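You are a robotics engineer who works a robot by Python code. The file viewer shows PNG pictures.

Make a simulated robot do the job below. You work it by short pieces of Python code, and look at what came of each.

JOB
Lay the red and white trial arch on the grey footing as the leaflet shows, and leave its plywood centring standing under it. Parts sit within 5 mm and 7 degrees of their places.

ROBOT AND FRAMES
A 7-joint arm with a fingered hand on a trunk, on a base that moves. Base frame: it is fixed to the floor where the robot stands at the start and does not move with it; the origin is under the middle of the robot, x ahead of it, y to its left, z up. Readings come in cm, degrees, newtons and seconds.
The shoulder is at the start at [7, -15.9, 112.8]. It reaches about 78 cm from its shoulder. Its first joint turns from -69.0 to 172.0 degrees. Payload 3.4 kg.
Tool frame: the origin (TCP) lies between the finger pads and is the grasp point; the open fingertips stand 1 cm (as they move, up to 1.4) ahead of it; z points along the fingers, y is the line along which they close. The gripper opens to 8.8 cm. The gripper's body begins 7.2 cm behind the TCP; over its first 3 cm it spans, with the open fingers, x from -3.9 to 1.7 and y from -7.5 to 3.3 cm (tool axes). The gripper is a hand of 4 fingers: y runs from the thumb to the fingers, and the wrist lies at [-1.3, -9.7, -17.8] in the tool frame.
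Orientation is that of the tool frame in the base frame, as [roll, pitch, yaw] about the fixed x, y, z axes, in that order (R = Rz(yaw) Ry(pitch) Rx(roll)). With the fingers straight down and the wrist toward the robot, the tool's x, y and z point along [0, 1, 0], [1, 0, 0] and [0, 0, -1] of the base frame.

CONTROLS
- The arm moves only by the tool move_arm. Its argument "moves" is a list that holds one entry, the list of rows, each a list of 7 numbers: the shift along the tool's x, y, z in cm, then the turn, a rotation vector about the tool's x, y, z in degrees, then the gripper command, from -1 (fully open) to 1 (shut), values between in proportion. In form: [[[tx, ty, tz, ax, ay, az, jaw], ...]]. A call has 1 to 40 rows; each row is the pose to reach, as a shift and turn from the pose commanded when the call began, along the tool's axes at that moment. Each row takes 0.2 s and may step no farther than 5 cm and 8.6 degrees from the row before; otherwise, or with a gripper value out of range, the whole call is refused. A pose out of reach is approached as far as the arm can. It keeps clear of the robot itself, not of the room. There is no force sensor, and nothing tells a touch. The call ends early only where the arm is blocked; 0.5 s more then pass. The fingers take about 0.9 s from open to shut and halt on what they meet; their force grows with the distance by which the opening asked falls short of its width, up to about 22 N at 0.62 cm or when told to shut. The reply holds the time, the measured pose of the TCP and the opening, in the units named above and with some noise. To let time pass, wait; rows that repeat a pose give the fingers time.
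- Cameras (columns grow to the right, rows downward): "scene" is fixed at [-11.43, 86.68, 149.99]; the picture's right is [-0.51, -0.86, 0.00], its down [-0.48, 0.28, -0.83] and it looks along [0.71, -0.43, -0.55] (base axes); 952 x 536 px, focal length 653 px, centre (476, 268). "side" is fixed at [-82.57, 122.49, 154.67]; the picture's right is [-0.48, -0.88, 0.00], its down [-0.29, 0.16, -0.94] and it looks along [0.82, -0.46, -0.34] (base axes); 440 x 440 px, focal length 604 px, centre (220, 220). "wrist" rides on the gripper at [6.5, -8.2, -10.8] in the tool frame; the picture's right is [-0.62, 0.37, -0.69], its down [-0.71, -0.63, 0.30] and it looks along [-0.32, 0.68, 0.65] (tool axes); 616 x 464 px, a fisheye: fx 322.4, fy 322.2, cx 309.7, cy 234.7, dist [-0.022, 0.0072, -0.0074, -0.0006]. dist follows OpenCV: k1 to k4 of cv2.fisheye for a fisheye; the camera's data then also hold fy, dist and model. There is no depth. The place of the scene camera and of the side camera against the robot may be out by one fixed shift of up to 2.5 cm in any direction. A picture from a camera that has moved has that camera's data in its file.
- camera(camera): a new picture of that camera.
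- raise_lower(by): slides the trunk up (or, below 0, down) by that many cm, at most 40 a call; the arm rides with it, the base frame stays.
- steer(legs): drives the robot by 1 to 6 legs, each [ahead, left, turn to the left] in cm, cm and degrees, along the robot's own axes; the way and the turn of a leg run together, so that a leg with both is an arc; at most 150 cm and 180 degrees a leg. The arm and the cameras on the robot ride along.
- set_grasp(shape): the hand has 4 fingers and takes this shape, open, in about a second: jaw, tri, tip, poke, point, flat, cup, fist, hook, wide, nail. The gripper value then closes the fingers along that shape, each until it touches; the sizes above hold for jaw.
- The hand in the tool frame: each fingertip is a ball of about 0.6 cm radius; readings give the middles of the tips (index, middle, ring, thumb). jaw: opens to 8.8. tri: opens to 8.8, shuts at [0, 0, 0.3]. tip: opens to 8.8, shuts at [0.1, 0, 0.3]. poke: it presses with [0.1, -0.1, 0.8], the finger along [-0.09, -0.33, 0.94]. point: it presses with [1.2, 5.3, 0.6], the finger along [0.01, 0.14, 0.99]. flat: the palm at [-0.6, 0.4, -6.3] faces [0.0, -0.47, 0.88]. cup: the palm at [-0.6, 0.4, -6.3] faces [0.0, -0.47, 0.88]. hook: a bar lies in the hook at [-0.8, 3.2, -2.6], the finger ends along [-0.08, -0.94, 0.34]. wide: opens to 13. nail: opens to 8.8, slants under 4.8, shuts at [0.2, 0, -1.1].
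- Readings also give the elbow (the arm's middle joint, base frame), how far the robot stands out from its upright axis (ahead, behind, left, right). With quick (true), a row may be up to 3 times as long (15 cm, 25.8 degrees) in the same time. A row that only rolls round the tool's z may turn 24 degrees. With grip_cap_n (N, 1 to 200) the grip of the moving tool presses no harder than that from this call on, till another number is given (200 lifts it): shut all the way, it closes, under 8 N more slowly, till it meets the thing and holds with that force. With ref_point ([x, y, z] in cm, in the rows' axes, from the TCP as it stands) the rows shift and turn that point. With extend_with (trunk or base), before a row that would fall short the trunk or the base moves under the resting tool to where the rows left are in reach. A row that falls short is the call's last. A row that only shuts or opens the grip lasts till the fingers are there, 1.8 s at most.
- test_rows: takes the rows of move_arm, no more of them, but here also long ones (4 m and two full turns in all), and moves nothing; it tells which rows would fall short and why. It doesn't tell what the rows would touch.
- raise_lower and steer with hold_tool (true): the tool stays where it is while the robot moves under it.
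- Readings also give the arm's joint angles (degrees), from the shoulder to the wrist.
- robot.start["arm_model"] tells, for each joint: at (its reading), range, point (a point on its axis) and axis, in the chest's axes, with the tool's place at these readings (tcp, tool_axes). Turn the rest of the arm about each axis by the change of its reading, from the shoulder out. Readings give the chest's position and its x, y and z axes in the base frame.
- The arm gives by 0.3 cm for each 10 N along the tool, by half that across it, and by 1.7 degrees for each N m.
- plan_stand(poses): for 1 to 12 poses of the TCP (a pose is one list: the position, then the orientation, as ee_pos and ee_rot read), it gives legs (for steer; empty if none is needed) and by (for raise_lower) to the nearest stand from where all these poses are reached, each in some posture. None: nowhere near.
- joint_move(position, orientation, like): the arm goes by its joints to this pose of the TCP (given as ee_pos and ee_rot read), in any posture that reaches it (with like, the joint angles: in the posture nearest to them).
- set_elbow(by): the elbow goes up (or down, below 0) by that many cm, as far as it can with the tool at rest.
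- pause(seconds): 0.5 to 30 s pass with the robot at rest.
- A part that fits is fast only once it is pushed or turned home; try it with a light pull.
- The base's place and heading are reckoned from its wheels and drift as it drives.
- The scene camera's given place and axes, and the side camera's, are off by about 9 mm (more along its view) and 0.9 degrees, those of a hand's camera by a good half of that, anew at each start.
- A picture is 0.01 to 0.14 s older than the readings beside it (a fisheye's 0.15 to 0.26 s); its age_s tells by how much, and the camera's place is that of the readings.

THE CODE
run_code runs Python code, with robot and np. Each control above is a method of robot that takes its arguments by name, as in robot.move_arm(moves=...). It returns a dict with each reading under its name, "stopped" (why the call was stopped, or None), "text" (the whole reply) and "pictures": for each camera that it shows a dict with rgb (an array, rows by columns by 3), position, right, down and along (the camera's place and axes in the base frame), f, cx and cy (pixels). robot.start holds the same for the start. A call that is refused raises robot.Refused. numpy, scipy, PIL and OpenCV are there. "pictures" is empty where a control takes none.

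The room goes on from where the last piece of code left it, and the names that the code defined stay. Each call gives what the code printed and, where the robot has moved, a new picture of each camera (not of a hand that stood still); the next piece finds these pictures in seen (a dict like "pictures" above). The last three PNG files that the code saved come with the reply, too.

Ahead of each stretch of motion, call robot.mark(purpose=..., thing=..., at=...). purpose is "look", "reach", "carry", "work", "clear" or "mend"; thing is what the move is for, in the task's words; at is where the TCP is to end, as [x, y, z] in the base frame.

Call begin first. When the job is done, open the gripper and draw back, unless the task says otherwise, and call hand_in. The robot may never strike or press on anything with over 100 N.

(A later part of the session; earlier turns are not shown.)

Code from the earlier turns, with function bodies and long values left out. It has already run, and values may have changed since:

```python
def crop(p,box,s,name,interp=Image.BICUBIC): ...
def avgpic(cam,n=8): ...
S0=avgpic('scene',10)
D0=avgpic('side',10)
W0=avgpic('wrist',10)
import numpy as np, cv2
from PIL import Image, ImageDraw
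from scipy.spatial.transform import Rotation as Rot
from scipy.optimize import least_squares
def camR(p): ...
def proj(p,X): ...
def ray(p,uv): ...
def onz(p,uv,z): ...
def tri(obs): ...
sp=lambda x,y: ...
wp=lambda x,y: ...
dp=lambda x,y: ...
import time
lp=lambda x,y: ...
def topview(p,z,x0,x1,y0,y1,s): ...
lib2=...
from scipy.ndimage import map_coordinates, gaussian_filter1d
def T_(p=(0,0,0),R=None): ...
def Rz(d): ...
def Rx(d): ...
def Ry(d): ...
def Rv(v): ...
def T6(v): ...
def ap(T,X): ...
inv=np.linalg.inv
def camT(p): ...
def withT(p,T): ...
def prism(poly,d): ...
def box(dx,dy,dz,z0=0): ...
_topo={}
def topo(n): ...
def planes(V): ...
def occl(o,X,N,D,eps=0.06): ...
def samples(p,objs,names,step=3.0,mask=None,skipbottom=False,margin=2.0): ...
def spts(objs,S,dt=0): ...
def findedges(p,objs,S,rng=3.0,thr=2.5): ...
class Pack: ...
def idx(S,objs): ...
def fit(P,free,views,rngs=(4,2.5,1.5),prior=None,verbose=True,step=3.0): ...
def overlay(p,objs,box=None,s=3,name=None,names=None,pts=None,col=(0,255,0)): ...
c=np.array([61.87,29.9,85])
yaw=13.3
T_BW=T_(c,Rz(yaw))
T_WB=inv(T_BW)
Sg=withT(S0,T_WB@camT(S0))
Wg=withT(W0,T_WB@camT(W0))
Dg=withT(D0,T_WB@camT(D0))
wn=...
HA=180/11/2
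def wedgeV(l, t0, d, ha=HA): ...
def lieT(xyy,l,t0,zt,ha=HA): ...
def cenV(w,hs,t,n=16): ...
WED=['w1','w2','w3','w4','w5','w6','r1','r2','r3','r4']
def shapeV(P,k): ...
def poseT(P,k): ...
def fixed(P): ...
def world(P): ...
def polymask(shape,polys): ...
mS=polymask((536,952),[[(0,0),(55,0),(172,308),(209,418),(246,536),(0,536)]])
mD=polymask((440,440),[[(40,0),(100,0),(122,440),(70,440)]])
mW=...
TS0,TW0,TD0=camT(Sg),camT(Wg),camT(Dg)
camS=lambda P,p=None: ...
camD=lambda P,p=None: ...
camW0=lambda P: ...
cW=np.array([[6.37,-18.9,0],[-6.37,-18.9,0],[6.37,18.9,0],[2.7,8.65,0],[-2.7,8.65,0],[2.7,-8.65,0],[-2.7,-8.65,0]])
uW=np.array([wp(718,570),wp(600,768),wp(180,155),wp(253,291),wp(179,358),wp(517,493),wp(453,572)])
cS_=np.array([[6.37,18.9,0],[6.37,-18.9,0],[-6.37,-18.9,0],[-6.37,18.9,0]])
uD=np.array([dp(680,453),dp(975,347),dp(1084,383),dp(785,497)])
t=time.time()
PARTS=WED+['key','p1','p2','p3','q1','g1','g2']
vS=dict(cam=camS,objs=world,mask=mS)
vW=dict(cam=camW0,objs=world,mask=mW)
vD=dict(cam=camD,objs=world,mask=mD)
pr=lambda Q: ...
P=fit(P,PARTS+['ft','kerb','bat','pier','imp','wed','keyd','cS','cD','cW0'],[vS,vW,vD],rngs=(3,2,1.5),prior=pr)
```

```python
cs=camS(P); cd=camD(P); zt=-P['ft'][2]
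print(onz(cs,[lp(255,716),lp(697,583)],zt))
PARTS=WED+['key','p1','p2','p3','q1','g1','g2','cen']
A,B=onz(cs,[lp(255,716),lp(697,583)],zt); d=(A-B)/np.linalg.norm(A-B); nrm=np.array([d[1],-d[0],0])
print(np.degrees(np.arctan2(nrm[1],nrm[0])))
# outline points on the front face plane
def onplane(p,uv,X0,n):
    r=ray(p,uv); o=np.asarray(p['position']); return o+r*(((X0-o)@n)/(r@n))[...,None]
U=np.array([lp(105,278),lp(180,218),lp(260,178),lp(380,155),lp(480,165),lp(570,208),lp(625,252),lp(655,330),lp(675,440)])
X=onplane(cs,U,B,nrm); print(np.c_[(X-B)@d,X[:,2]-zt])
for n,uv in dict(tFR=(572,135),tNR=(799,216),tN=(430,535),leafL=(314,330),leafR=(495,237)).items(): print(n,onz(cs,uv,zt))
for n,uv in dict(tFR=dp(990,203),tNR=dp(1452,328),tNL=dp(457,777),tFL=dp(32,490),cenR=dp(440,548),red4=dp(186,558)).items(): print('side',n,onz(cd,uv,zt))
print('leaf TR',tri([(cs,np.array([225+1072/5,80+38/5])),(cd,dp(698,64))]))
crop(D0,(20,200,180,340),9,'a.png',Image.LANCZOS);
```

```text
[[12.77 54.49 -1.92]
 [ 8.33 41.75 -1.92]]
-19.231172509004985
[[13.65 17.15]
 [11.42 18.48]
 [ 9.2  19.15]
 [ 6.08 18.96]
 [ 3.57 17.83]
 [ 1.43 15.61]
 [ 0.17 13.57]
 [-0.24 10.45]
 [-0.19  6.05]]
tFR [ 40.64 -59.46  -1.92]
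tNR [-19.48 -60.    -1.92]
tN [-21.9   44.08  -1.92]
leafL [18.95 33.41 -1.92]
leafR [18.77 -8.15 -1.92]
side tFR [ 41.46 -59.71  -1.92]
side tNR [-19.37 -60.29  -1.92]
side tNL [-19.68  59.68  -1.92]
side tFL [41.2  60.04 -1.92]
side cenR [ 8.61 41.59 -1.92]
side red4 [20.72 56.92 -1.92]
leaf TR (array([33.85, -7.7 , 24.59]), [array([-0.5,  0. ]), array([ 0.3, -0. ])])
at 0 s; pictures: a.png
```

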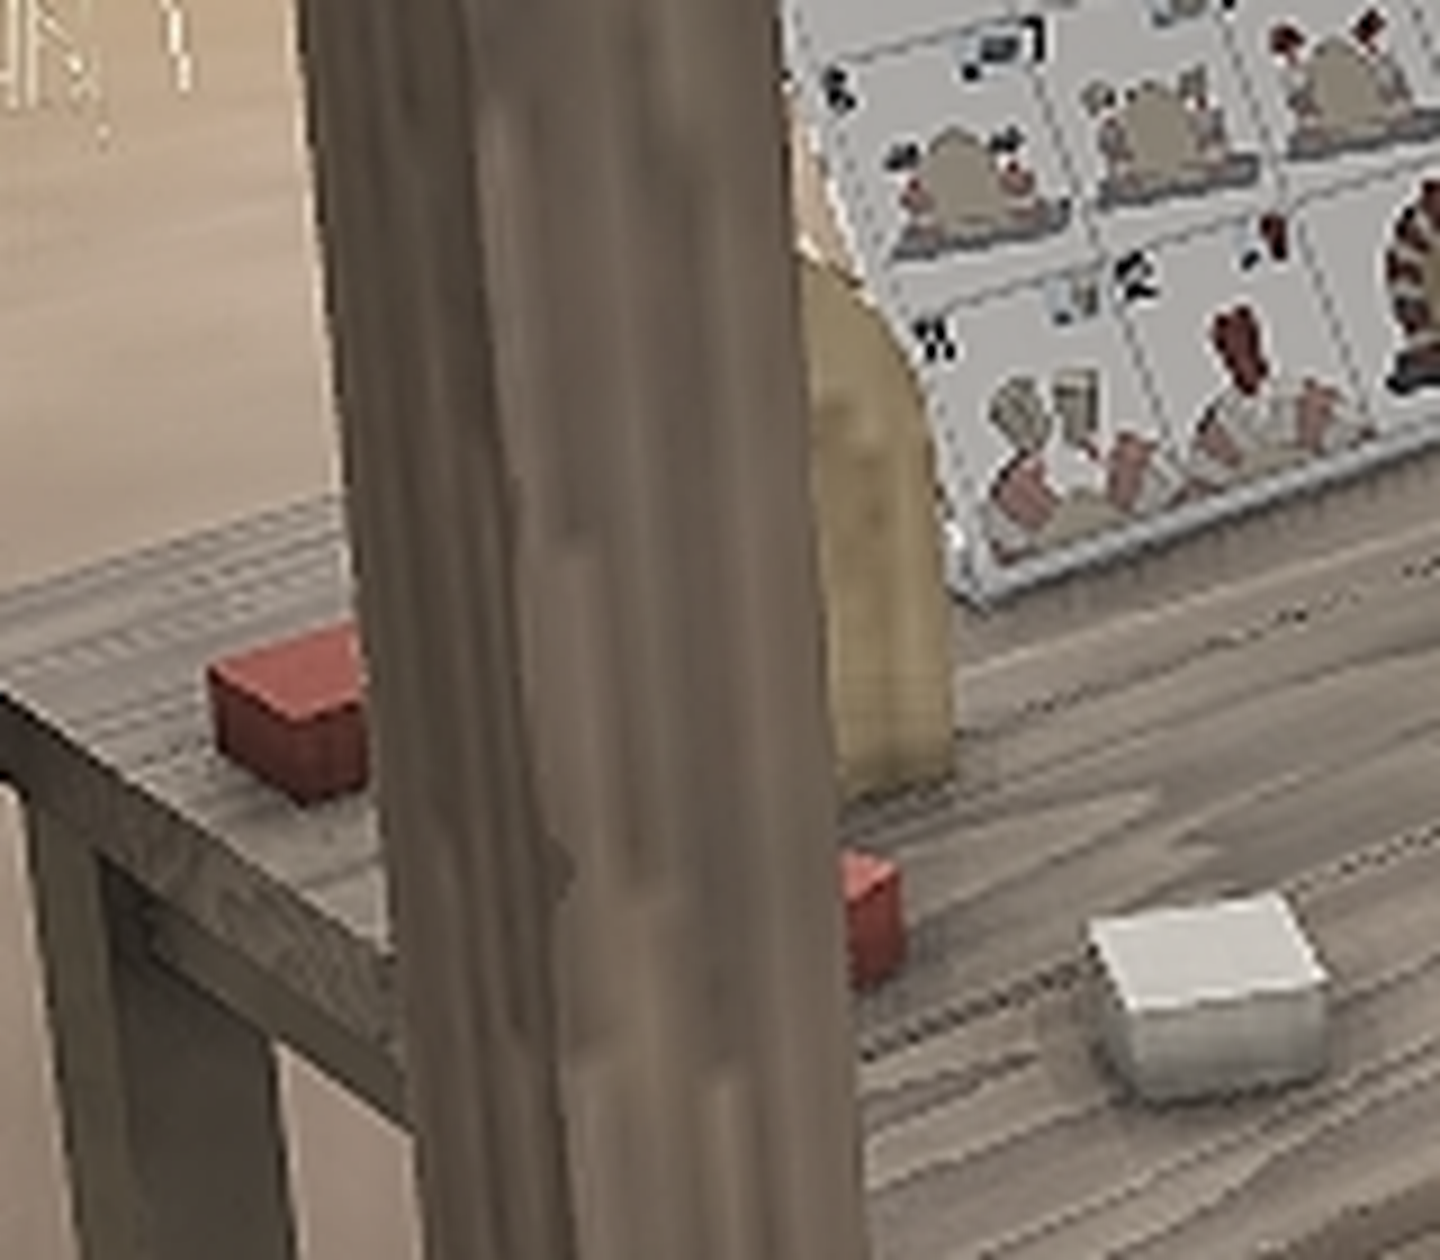

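```python
P['cenD']=np.array([16.8,10.8,2.8]); c=B+d*8.2+nrm*1.4; P['cen']=np.array([c[0],c[1],-19.2])
P['p4']=np.array([23.2,54.0,0.]); PARTS.append('p4')
P=fit(P,['cen','cenD','p4'],[dict(vS,names=['cen']),dict(vD,names=['cen','p4'])],rngs=(5,3,2,1.5))
print(P['cen'],P['cenD'],P['p4'],fit.sd['cenD'])
overlay(camS(P),world(P),(150,260,450,536),4.5,'a.png'); overlay(camD(P),world(P),(20,200,180,340),6,'b.png')
AM=robot.start['arm_model']
q0=np.array(AM['at']); AX=np.array(AM['axis']); AX/=np.linalg.norm(AX,axis=1)[:,None]; PT=np.array(AM['point']); QR=np.array(AM['range'])
T0=T_(AM['tcp'],np.array(AM['tool_axes']).T)
def rodr(a,d):
    t=np.radians(d); K=np.array([[0,-a[2],a[1]],[a[2],0,-a[0]],[-a[1],a[0],0]]); return np.eye(3)+np.sin(t)*K+(1-np.cos(t))*K@K
def fk(q,full=False):
    T=np.eye(4); ps=[];ax=[]
    for i in range(7):
        ps.append(ap(T,PT[i])); ax.append(T[:3,:3]@AX[i])
        R=rodr(AX[i],q[i]-q0[i]); T=T@T_(PT[i]-R@PT[i],R)
    T=T@T0
    return (T,np.array(ps),np.array(ax)) if full else T
T,ps,ax=fk(np.zeros(7),True); print(T,ps,ax)
print(ap(inv(T0),PT[5]),ap(inv(T0),PT[6]),T0[:3,:3].T@AX[6])
print(np.linalg.norm(PT[3]-PT[1]),np.linalg.norm(PT[5]-PT[3]))
```

```text
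fit [(126, 0.17), (33, 0.12)]
[ 12.49  49.02 -18.56] [16.85 10.73  2.99] [23.07 54.23  0.22] [0.09 0.06 0.04]
[[ -0.     0.8   -0.6    4.  ]
 [  1.    -0.    -0.   -14.59]
 [ -0.    -0.6   -0.8  -77.19]
 [  0.     0.     0.     1.  ]] [[  6.95  -9.14   0.04]
 [  6.95 -15.8    0.05]
 [  6.95 -15.81  -8.35]
 [  4.1  -15.83 -27.92]
 [  6.96 -15.83 -37.28]
 [  6.97 -15.84 -57.15]
 [  6.96 -15.84 -62.66]] [[ 0. -1.  0.]
 [-1. -0. -0.]
 [ 0. -0. -1.]
 [-0.  1. -0.]
 [ 0. -0. -1.]
 [ 0. -1.  0.]
 [ 0. -0. -1.]]
[ -1.26  -9.69 -17.78] [ -1.26  -6.37 -13.39] [0.  0.6 0.8]
28.117329176150427 29.36703594168128
at 0 s; pictures: a.png, b.png
```

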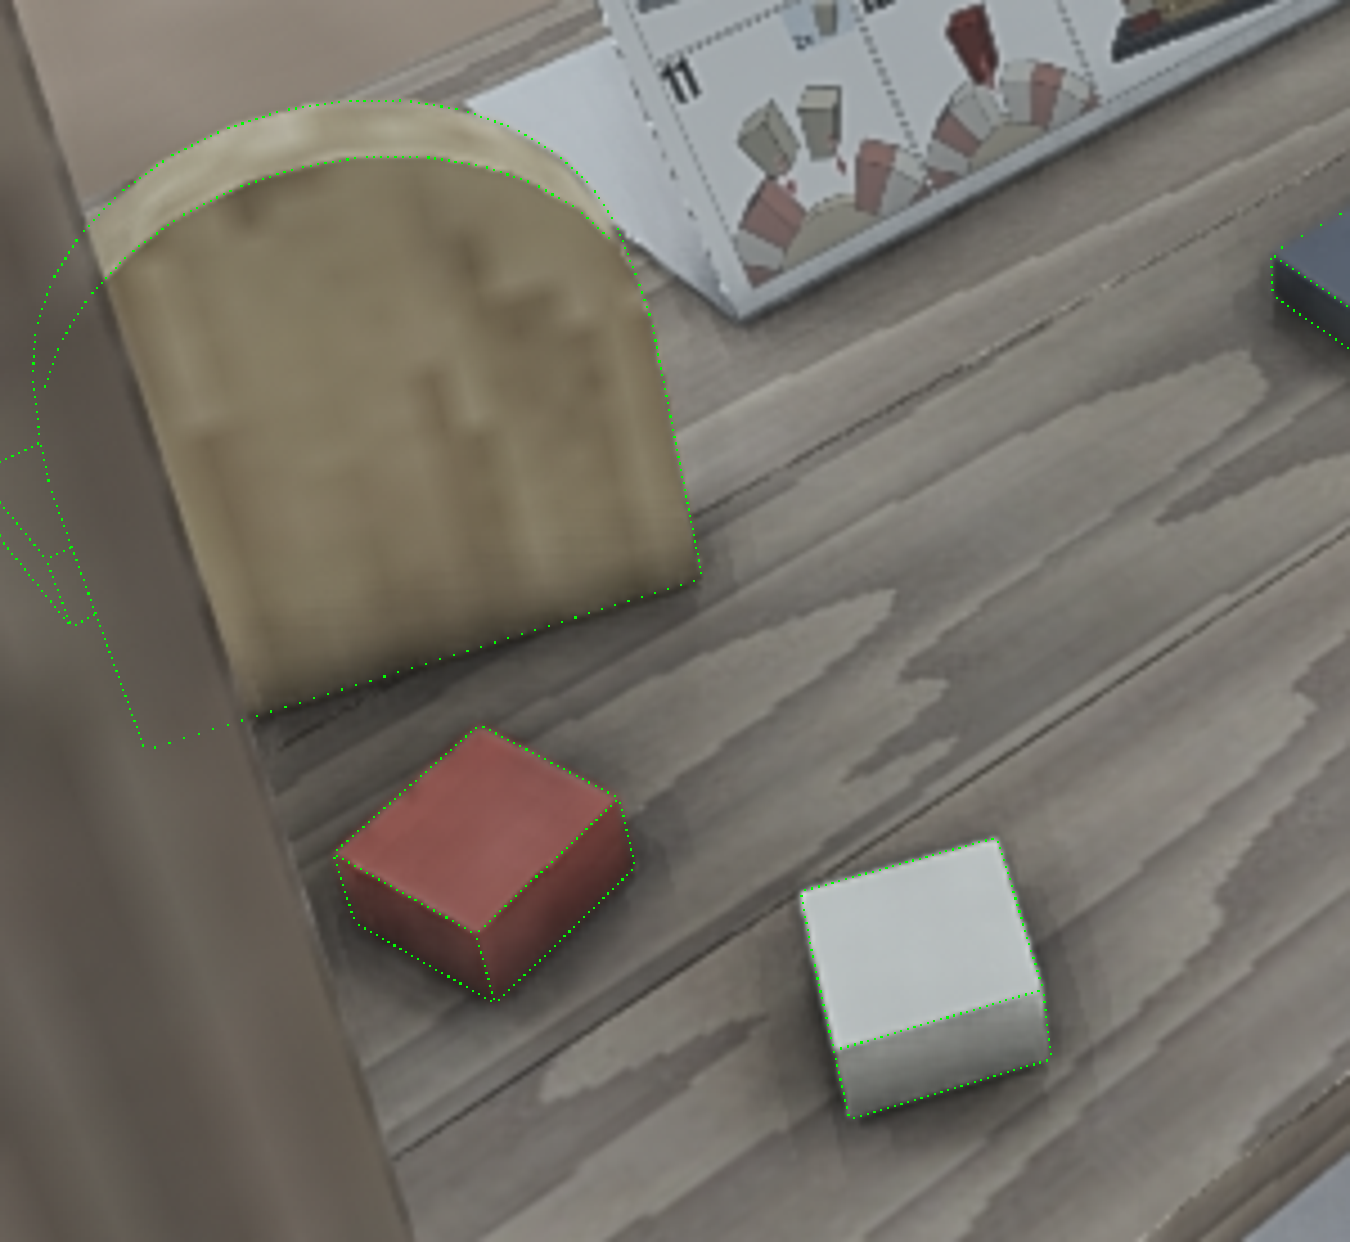

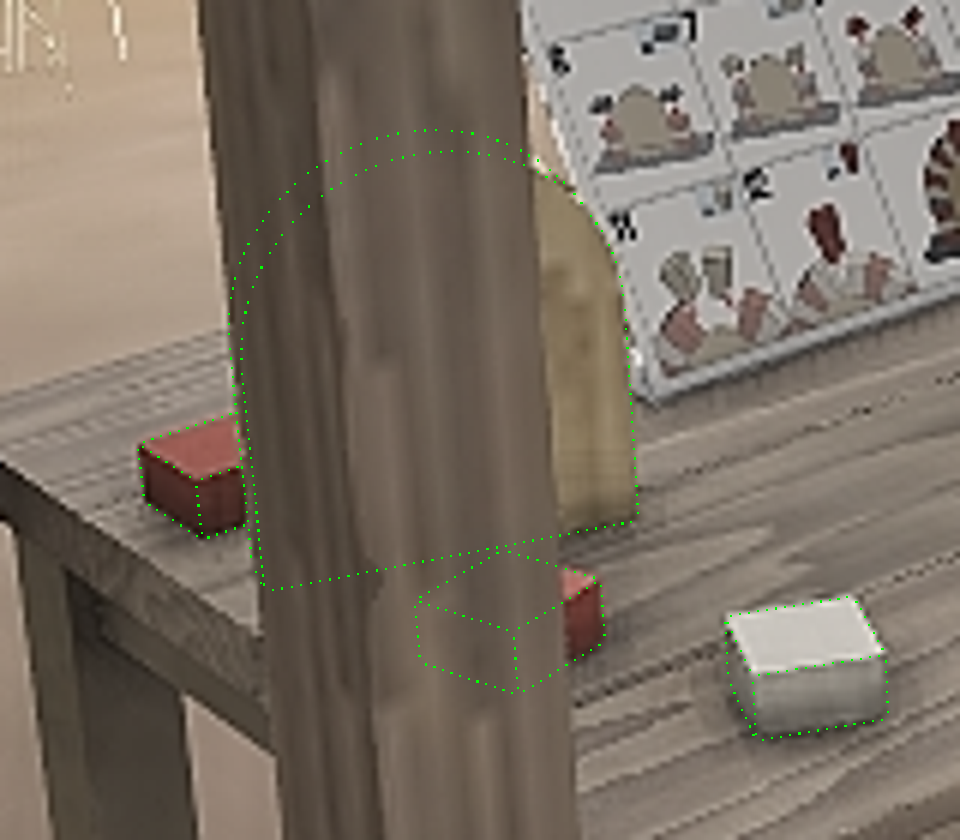

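```python
def hray(p,uv):
    r=ray(p,uv); return np.asarray(p['position'])[:2],r[:2]/np.linalg.norm(r[:2])
def isec(a,b):
    t=np.linalg.solve(np.c_[a[1],-b[1]],b[0]-a[0]); return a[0]+t[0]*a[1]
print(cs['position'],cd['position'])
for uv in [(55,0),(172,308),(246,536),(0,270),(105,536)]: print(uv,np.degrees(np.arctan2(*hray(cs,uv)[1][::-1])))
print('post near right corner',isec(hray(cs,(172,308)),hray(cd,(20+830/9,200+700/9))),isec(hray(cs,(172,308)),hray(cd,(20+520/9,200+700/9))),isec(hray(cs,(105,536)),hray(cd,(20+360/9,200+700/9))))
zf=-84.5
print('right post foot',onz(cs,[(706,452),(724,464),(737,452)],zf),'right leg foot',onz(cs,[(678,468),(693,480),(706,472)],zf))
print('side',onz(cd,[(385,420),(399,430),(409,424)],zf))
cw=camW0(P)
for z in (10,20,30): print('base',z,onz(W0,[(100,440),(85,412),(50,388),(20,373),(0,376),(101,462)],z))
Image.fromarray(D0['rgb']).resize((1320,1320),Image.LANCZOS).save('a.png')
crop(S0,(700,0,952,150),6,'b.png',Image.LANCZOS)
crop(W0,(200,140,616,464),3.5,'c.png',Image.LANCZOS);
```

```text
[-57.58  71.75  65.7 ] [-119.    123.87   70.78]
(55, 0) -12.907916095479361
(172, 308) -13.927542418008645
(246, 536) -13.898073338109466
(0, 270) -2.868225903239497
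(105, 536) -0.791543507704246
post near right corner [-17.94  61.92] [10.   54.99] [-12.66  71.12]
right post foot [[-13.73 -64.61 -84.5 ]
 [-19.5  -64.4  -84.5 ]
 [-19.99 -71.07 -84.5 ]] right leg foot [[-11.15 -53.77 -84.5 ]
 [-16.24 -53.16 -84.5 ]
 [-17.36 -58.21 -84.5 ]]
side [[-17.07 -57.92 -84.5 ]
 [-24.08 -56.7  -84.5 ]
 [-24.83 -62.66 -84.5 ]]
base 10 [[ 18.68 -18.72  10.  ]
 [ 24.18  -9.23  10.  ]
 [ 22.62   4.93  10.  ]
 [ 18.75  15.96  10.  ]
 [ 12.02  21.01  10.  ]
 [ 11.26 -23.04  10.  ]]
base 20 [[ 20.28 -16.23  20.  ]
 [ 25.31  -7.55  20.  ]
 [ 23.88   5.41  20.  ]
 [ 20.34  15.49  20.  ]
 [ 14.18  20.12  20.  ]
 [ 13.49 -20.18  20.  ]]
base 30 [[ 21.88 -13.73  30.  ]
 [ 26.44  -5.87  30.  ]
 [ 25.14   5.88  30.  ]
 [ 21.93  15.03  30.  ]
 [ 16.35  19.22  30.  ]
 [ 15.72 -17.32  30.  ]]
at 0 s; pictures: a.png, b.png, c.png
```

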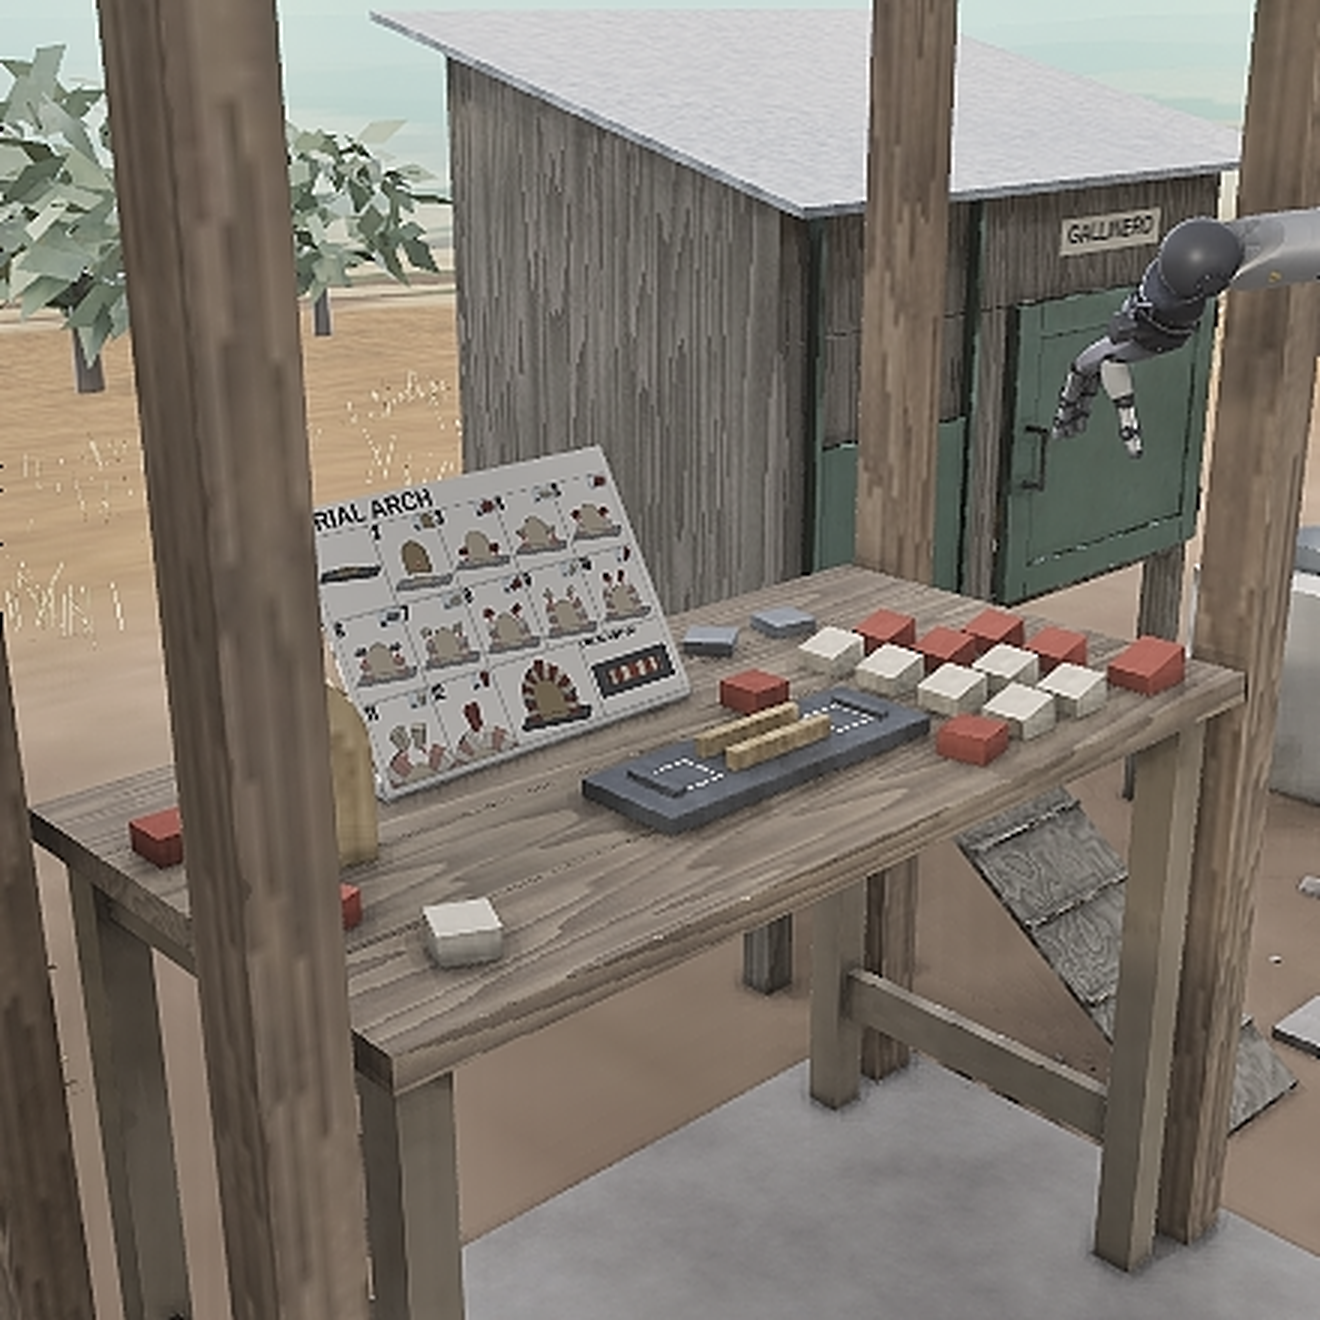

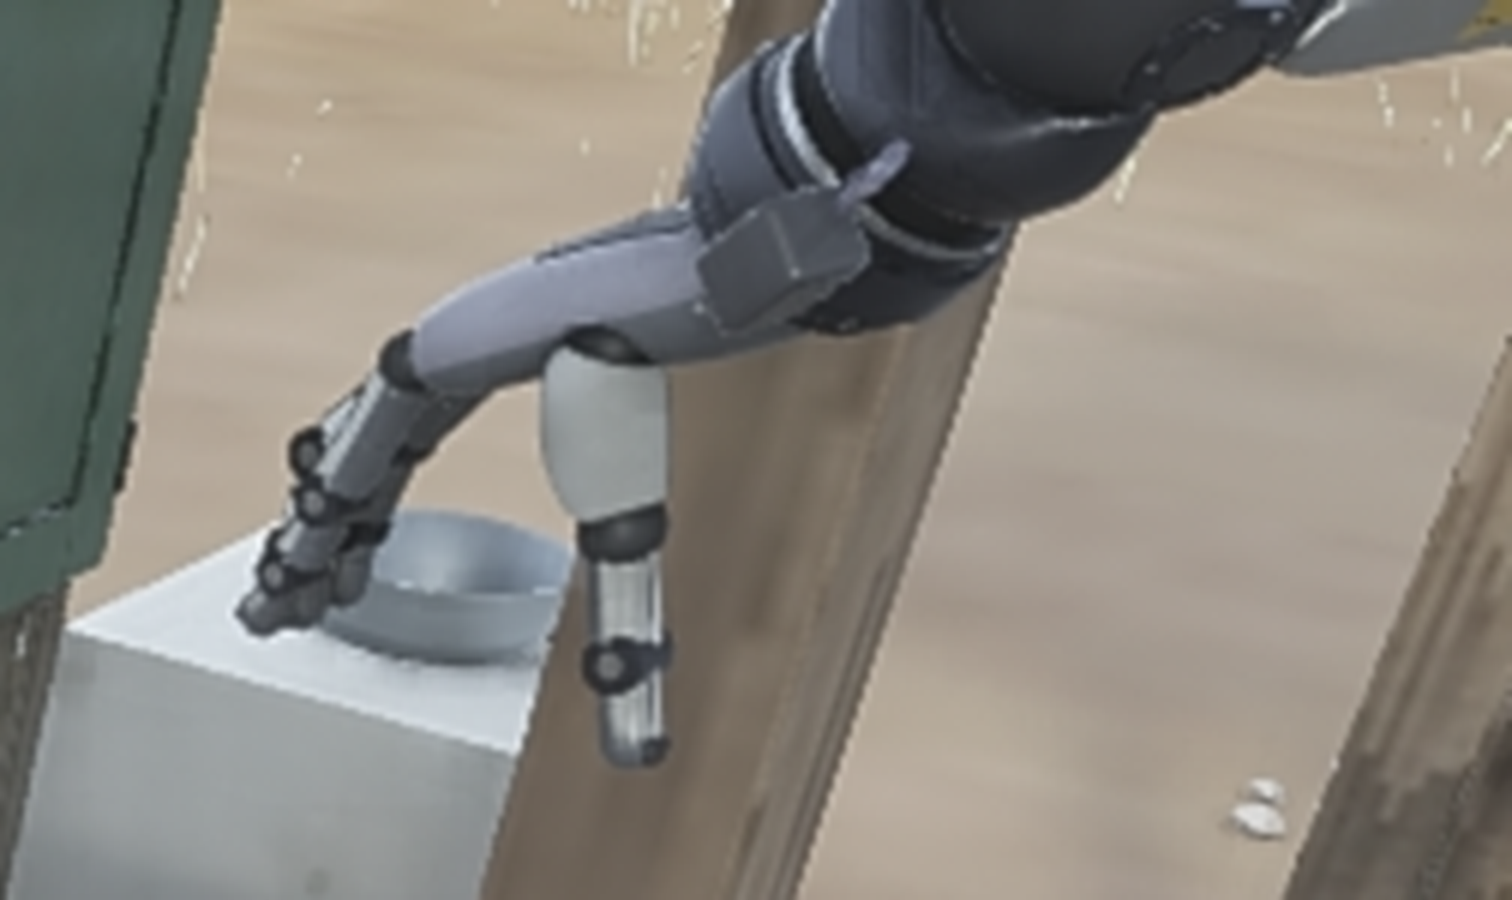

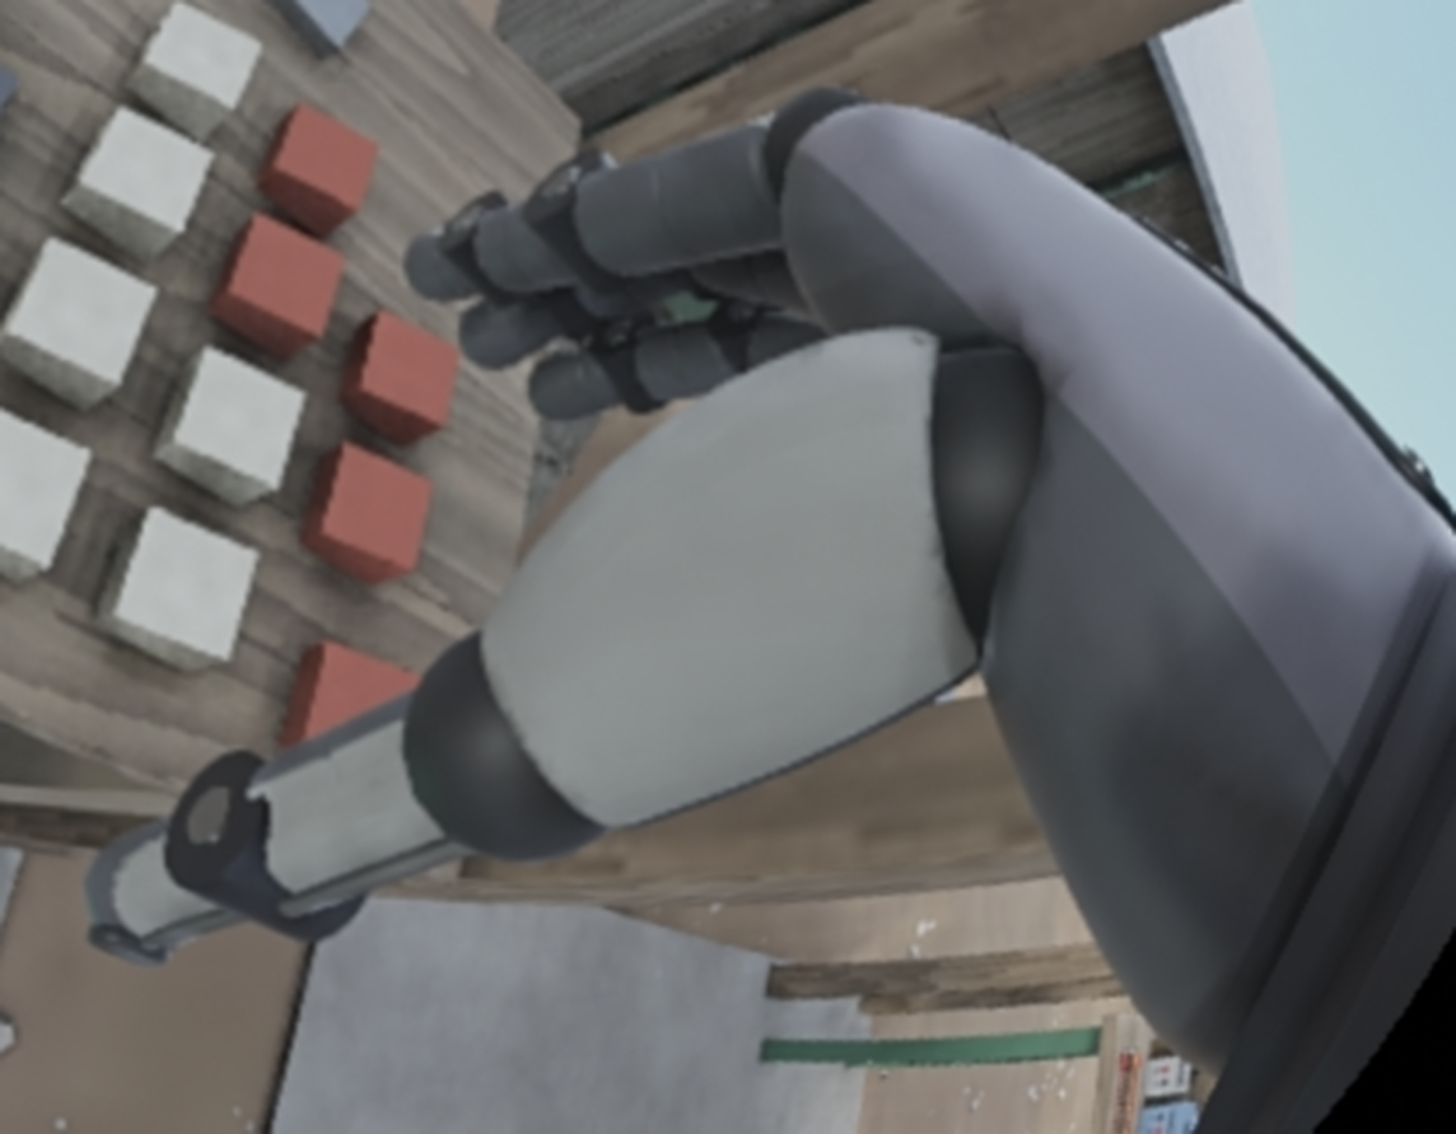

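```python
SH=np.array([6.95,-15.81,0.05]); WR=np.array([-1.26,-9.69,-17.78]); TZ=fk(np.zeros(7)); RZ0=TZ[:3,:3]
EL0=np.array([-2.85,0,-27.97]); FO0=np.array([2.86,0,-29.23])
_q4=np.linspace(12,150,500); _d=np.array([np.linalg.norm(EL0+Ry(a)@FO0) for a in _q4])
def ikall(T,ns=72):
    w=ap(T,WR)-SH; d=np.linalg.norm(w)
    if d>_d[0] or d<_d[-1]: return np.zeros((0,7)),np.zeros((0,3))
    q4=np.interp(-d,-_d,_q4); w0=EL0+Ry(q4)@FO0; u=w/d; u0=w0/np.linalg.norm(w0)
    axv=np.cross(u0,u); R0=Rot.from_rotvec(axv/np.linalg.norm(axv)*np.arccos(np.clip(u0@u,-1,1)))
    Rs=Rot.from_rotvec(np.linspace(0,2*np.pi,ns,endpoint=False)[:,None]*u)*R0
    e=-Rs.as_euler('YXZ',degrees=True); el=Rs.apply(EL0)+SH
    Rw=(Rs*Rot.from_matrix(Ry(q4))).inv()*Rot.from_matrix(T[:3,:3]@RZ0.T)
    f=-Rw.as_euler('ZYZ',degrees=True)
    wrap=lambda a:(a+180)%360-180
    out=[];E=[]
    for ee in (e,wrap(np.c_[e[:,0]+180,180-e[:,1],e[:,2]+180])):
        for ff in (f,wrap(np.c_[f[:,0]+180,-f[:,1],f[:,2]+180])):
            out.append(np.c_[ee,np.full(ns,q4),ff]); E.append(el)
    return np.vstack(out),np.vstack(E)
def margin(Q): return np.minimum(Q-QR[:,0],QR[:,1]-Q).min(-1)
Q,E=ikall(T0,720); i=np.abs(Q-q0).sum(1).argmin(); print(Q[i],q0)
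RN=np.array([[0,1,0],[1,0,0],[0,0,-1.]]).T
def toolR(beta=90,yaw=0):   # beta: direction TCP->hand from -y (0) over +z (90) to +y, before the yaw
    return Rz(yaw)@Rx(-(beta-90))@RN
print(toolR(60)[:,2])
def chestT(x,y,h,z): return T_((x,y,z-85),Rz(h))
def best(C,T,branch=None):
    Q,E=ikall(inv(C)@T)
    if not len(Q): return -99,None
    m=margin(Q); ok=(ap(C,E)[:,2]>12)
    if branch is not None: ok&=(Q[:,5]*branch>0)
    m=np.where(ok,m,-90); i=m.argmax(); return m[i],Q[i]
RI=8.5; ZS=10.6; RM=11.25
def wplace(k,side,delta,rev=False):
    phi=HA+2*HA*k; p=np.array([0,-RM*np.cos(np.radians(phi)),ZS+RM*np.sin(np.radians(phi))])
    if side=='R': return T_(p,toolR(phi+delta))
    p[1]*=-1
    return T_(p,toolR(phi+delta,180)) if rev else T_(p,toolR(180-phi-delta))
def wpick(k,delta,rev=False):
    p=np.array([P[k][0],P[k][1],0.5])
    return T_(p,toolR(180-HA-delta,180)) if rev else T_(p,toolR(HA+delta))
for st in [(-44,0,0,121),(-44,-5,0,112),(-44,-8,30,121),(-44,-8,30,112),(-46,-12,50,118)]:
    C=chestT(*st); print(st)
    print(' pickN ',[int(best(C,wpick(k,60))[0]) for k in WED+['key']])
    print(' pickRv',[int(best(C,wpick(k,60,True))[0]) for k in WED+['key']])
    print(' R',[int(best(C,wplace(k,'R',60))[0]) for k in range(6)],' LN',[int(best(C,wplace(k,'L',60))[0]) for k in range(5)],' LRv',[int(best(C,wplace(k,'L',60,True))[0]) for k in range(5)])
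```

```text
[ 147.92   20.45   66.08  101.63  106.87   70.93 -105.83] [ 147.75   20.58   66.27  101.63  106.71   71.11 -105.81]
[ 0.    0.5  -0.87]
(-44, 0, 0, 121)
 pickN  [67, 49, 31, 18, 46, 34, 47, 65, 50, 58, 52]
 pickRv [-99, -99, 31, 36, 27, 43, -99, -99, -99, -99, 31]
 R [12, 10, 13, 20, 25, 11]  LN [19, 31, 24, 15, 11]  LRv [-99, 11, 24, 28, 24]
(-44, -5, 0, 112)
 pickN  [57, 34, 15, 0, 28, 15, 70, 46, 64, 46, 39]
 pickRv [-99, 16, 26, 31, 29, 37, -99, -99, -99, 18, 34]
 R [9, 13, 20, 29, 20, 6]  LN [11, 23, 34, 24, 15]  LRv [-99, -99, 12, 23, 26]
(-44, -8, 30, 121)
 pickN  [51, 31, 17, 8, 32, 23, 60, 45, 52, 44, 41]
 pickRv [-99, 31, 45, 30, 42, 43, -99, 25, -99, 33, 47]
 R [-2, -4, 0, 10, 23, 18]  LN [30, 28, 15, 4, -2]  LRv [15, 29, 38, 39, 34]
(-44, -8, 30, 112)
 pickN  [41, 22, 6, -4, 22, 13, 50, 36, 41, 35, 28]
 pickRv [3, 28, 41, 21, 37, 34, -99, 23, 5, 29, 40]
 R [-5, -2, 4, 14, 18, 18]  LN [31, 29, 18, 7, 0]  LRv [7, 20, 29, 34, 34]
(-46, -12, 50, 118)
 pickN  [47, 28, 14, 5, 30, 22, 52, 43, 40, 39, 35]
 pickRv [-99, 32, 45, 27, 40, 40, -99, 25, -99, 31, 41]
 R [-5, -99, -1, 8, 19, 26]  LN [37, 24, 12, 2, -4]  LRv [17, 29, 35, 33, 22]
at 0 s; pictures: none, as the robot has not moved
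```

```python
posesA={'cen':T_((12.5,49,14.2),toolR(90,-18.6)),'cenup':T_((12.5,49,22),toolR(90,-18.6)),'slot':T_((0,0,16.2),toolR()),'slotup':T_((0,0,22),toolR()),
'p3L':T_((1.5,52.6,0),toolR(105,15.7)),'p3R':T_((1.5,52.6,0),toolR(80,15.7)),'p4L':T_((23,54.2,0),toolR(105,0)),'p4R':T_((23,54.2,0),toolR(80,0)),
'q1L':T_((-10.3,46,0),toolR(105,-24)),'q1R':T_((-10.3,46,0),toolR(80,-24)),'q2':T_((26,43,0),toolR(90,0)),
'L1':T_((0,11.3,2),toolR(105)),'R1':T_((0,-11.3,2),toolR(80)),'R2':T_((0,-11.3,10),toolR(80)),'over':T_((0,0,26),toolR(80))}
print(list(posesA))
res=[]
for x in (-42,-44):
  for y in (34,38,42,46):
    for h in (-10,0,10,20,30):
      for z in (105,113,120):
        C=chestT(x,y,h,z); m=[best(C,T)[0] for T in posesA.values()]; res.append((min(m),x,y,h,z,np.int32(m)))
res.sort(key=lambda r:-r[0])
for r in res[:25]: print(r)
r=robot.test_rows(moves=[[[0,0,10,0,0,0,-1],[0,0,10,0,0,90,-1],[0,0,10,0,0,179,-1]]]); print(r['text'])
r=robot.test_rows(moves=[[[0,0,10,0,0,0,-1],[0,0,10,0,0,-90,-1],[0,0,10,0,0,-179,-1]]]); print(r['text'])
```

```text
['cen', 'cenup', 'slot', 'slotup', 'p3L', 'p3R', 'p4L', 'p4R', 'q1L', 'q1R', 'q2', 'L1', 'R1', 'R2', 'over']
(np.float64(10.443522746277239), -42, 38, 20, 120, array([43, 40, 24, 25, 37, 29, 22, 43, 24, 12, 55, 10, 50, 43, 32], dtype=int32))
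(np.float64(9.863013397362938), -42, 42, 10, 120, array([41, 40, 32, 32, 36, 30,  9, 34, 23, 10, 44, 16, 56, 47, 33], dtype=int32))
(np.float64(8.643487301213156), -44, 38, 30, 120, array([41, 37, 28, 29, 34, 26, 39, 57, 22,  8, 62, 12, 48, 39, 30], dtype=int32))
(np.float64(7.806975265176675), -44, 42, 20, 120, array([43, 40, 35, 36, 34, 27, 30, 48, 21,  7, 56, 17, 52, 44, 32], dtype=int32))
(np.float64(7.496122748213935), -44, 46, 10, 120, array([46, 43, 41, 38, 34, 29, 18, 38, 20,  7, 46, 24, 38, 49, 37], dtype=int32))
(np.float64(7.266495034713017), -42, 38, 30, 120, array([37, 37, 26, 26, 31, 22, 44, 60, 21,  7, 68,  9, 45, 37, 30], dtype=int32))
(np.float64(6.073567096008702), -42, 42, 20, 120, array([39, 39, 32, 33, 31, 24, 35, 51, 19,  6, 61, 14, 51, 41, 31], dtype=int32))
(np.float64(5.744307239435813), -42, 34, 30, 120, array([44, 38, 18, 18, 38, 28, 32, 52, 26, 13, 63,  5, 46, 37, 26], dtype=int32))
(np.float64(5.584361973636248), -44, 38, 20, 113, array([43, 36, 28, 28, 34, 25, 24, 45, 22,  5, 55,  6, 44, 37, 29], dtype=int32))
(np.float64(5.347485715074782), -42, 46, 10, 120, array([41, 42, 40, 37, 31, 25, 26, 42, 18,  5, 51, 21, 44, 47, 34], dtype=int32))
(np.float64(4.522084281413726), -44, 42, 10, 113, array([40, 39, 33, 37, 34, 27, 11, 35, 20,  4, 44, 13, 49, 42, 30], dtype=int32))
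(np.float64(3.2262649442195084), -42, 38, 20, 113, array([41, 34, 25, 28, 31, 22, 30, 48, 20,  3, 58,  3, 44, 37, 28], dtype=int32))
(np.float64(3.0275812247364513), -44, 42, 30, 120, array([35, 36, 37, 36, 27, 21, 49, 64, 15,  3, 66, 17, 48, 38, 29], dtype=int32))
(np.float64(2.827131273807936), -42, 38, 10, 105, array([34, 31, 31, 21, 32, 25,  9, 32, 21,  4, 44,  2, 40, 35, 21], dtype=int32))
(np.float64(2.756894319943285), -44, 46, 20, 120, array([38, 38, 42, 39, 28, 23, 40, 56, 15,  2, 59, 22, 33, 43, 31], dtype=int32))
(np.float64(2.2841885527042507), -42, 42, 10, 113, array([41, 37, 30, 34, 31, 23, 20, 39, 18,  2, 49,  9, 48, 41, 30], dtype=int32))
(np.float64(1.6809452658797568), -44, 34, 30, 113, array([40, 33, 22, 25, 34, 24, 34, 54, 23,  7, 62,  1, 42, 35, 28], dtype=int32))
(np.float64(1.5419019460657069), -42, 42, 30, 120, array([31, 31, 34, 35, 24, 18, 50, 66, 14,  1, 68, 14, 47, 35, 29], dtype=int32))
(np.float64(1.390791501376242), -42, 46, 0, 113, array([38, 36, 43, 38, 31, 25, 10, 29, 16,  1, 37, 17, 53, 52, 30], dtype=int32))
(np.float64(0.8971251673092127), -42, 46, 20, 120, array([33, 34, 41, 37, 24, 19, 44, 59, 13,  0, 64, 19, 39, 42, 30], dtype=int32))
(np.float64(0.7247795496820402), -44, 38, 20, 105, array([36, 30, 28, 26, 30, 21, 28, 47, 18,  0, 55,  3, 37, 31, 23], dtype=int32))
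(np.float64(-0.023264753023170215), -42, 34, 20, 113, array([39, 36, 18, 21, 33, 28, 12, 39, 22, 11, 52,  0, 43, 38, 24], dtype=int32))
(np.float64(-0.1992794141291938), -44, 38, 30, 113, array([38, 32, 30, 33, 27, 18, 44, 61, 15,  0, 67,  5, 40, 34, 27], dtype=int32))
(np.float64(-0.416573992298936), -44, 42, 10, 105, array([39, 33, 34, 24, 30, 23, 18, 37, 16,  0, 47, 10, 42, 41, 24], dtype=int32))
(np.float64(-0.8425482138140694), -44, 46, 0, 105, array([36, 32, 30, 25, 31, 25,  3, 27, 15,  0, 35, 18, 51, 40, 26], dtype=int32))
would fall short: row 3 (row 3: joint 5, 6 at its end (1 is at the shoulder); short by 0.2 cm and 32.0 degrees; another posture of the arm reaches the last pose; with extend_with the robot looks for a place from which the rows are in reach)
fingertips at the last pose, as now bent (base frame): [[40.6, 3.5, 106.3], [40.5, 4.9, 106.2], [40.5, 6.3, 106.5], [50.5, 4.2, 106.4]]
would fall short: row 2, 3 (row 2: joint 7 at its end (1 is at the shoulder); short by 0.1 cm and 26.0 degrees; another posture of the arm reaches the last pose; with extend_with the robot looks for a place from which the rows are in reach)
fingertips at the last pose, as now bent (base frame): [[40.6, 3.7, 106.3], [40.6, 5.1, 106.2], [40.6, 6.5, 106.5], [50.5, 4.0, 106.4]]
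at 0 s; pictures: scene, wrist, side
```

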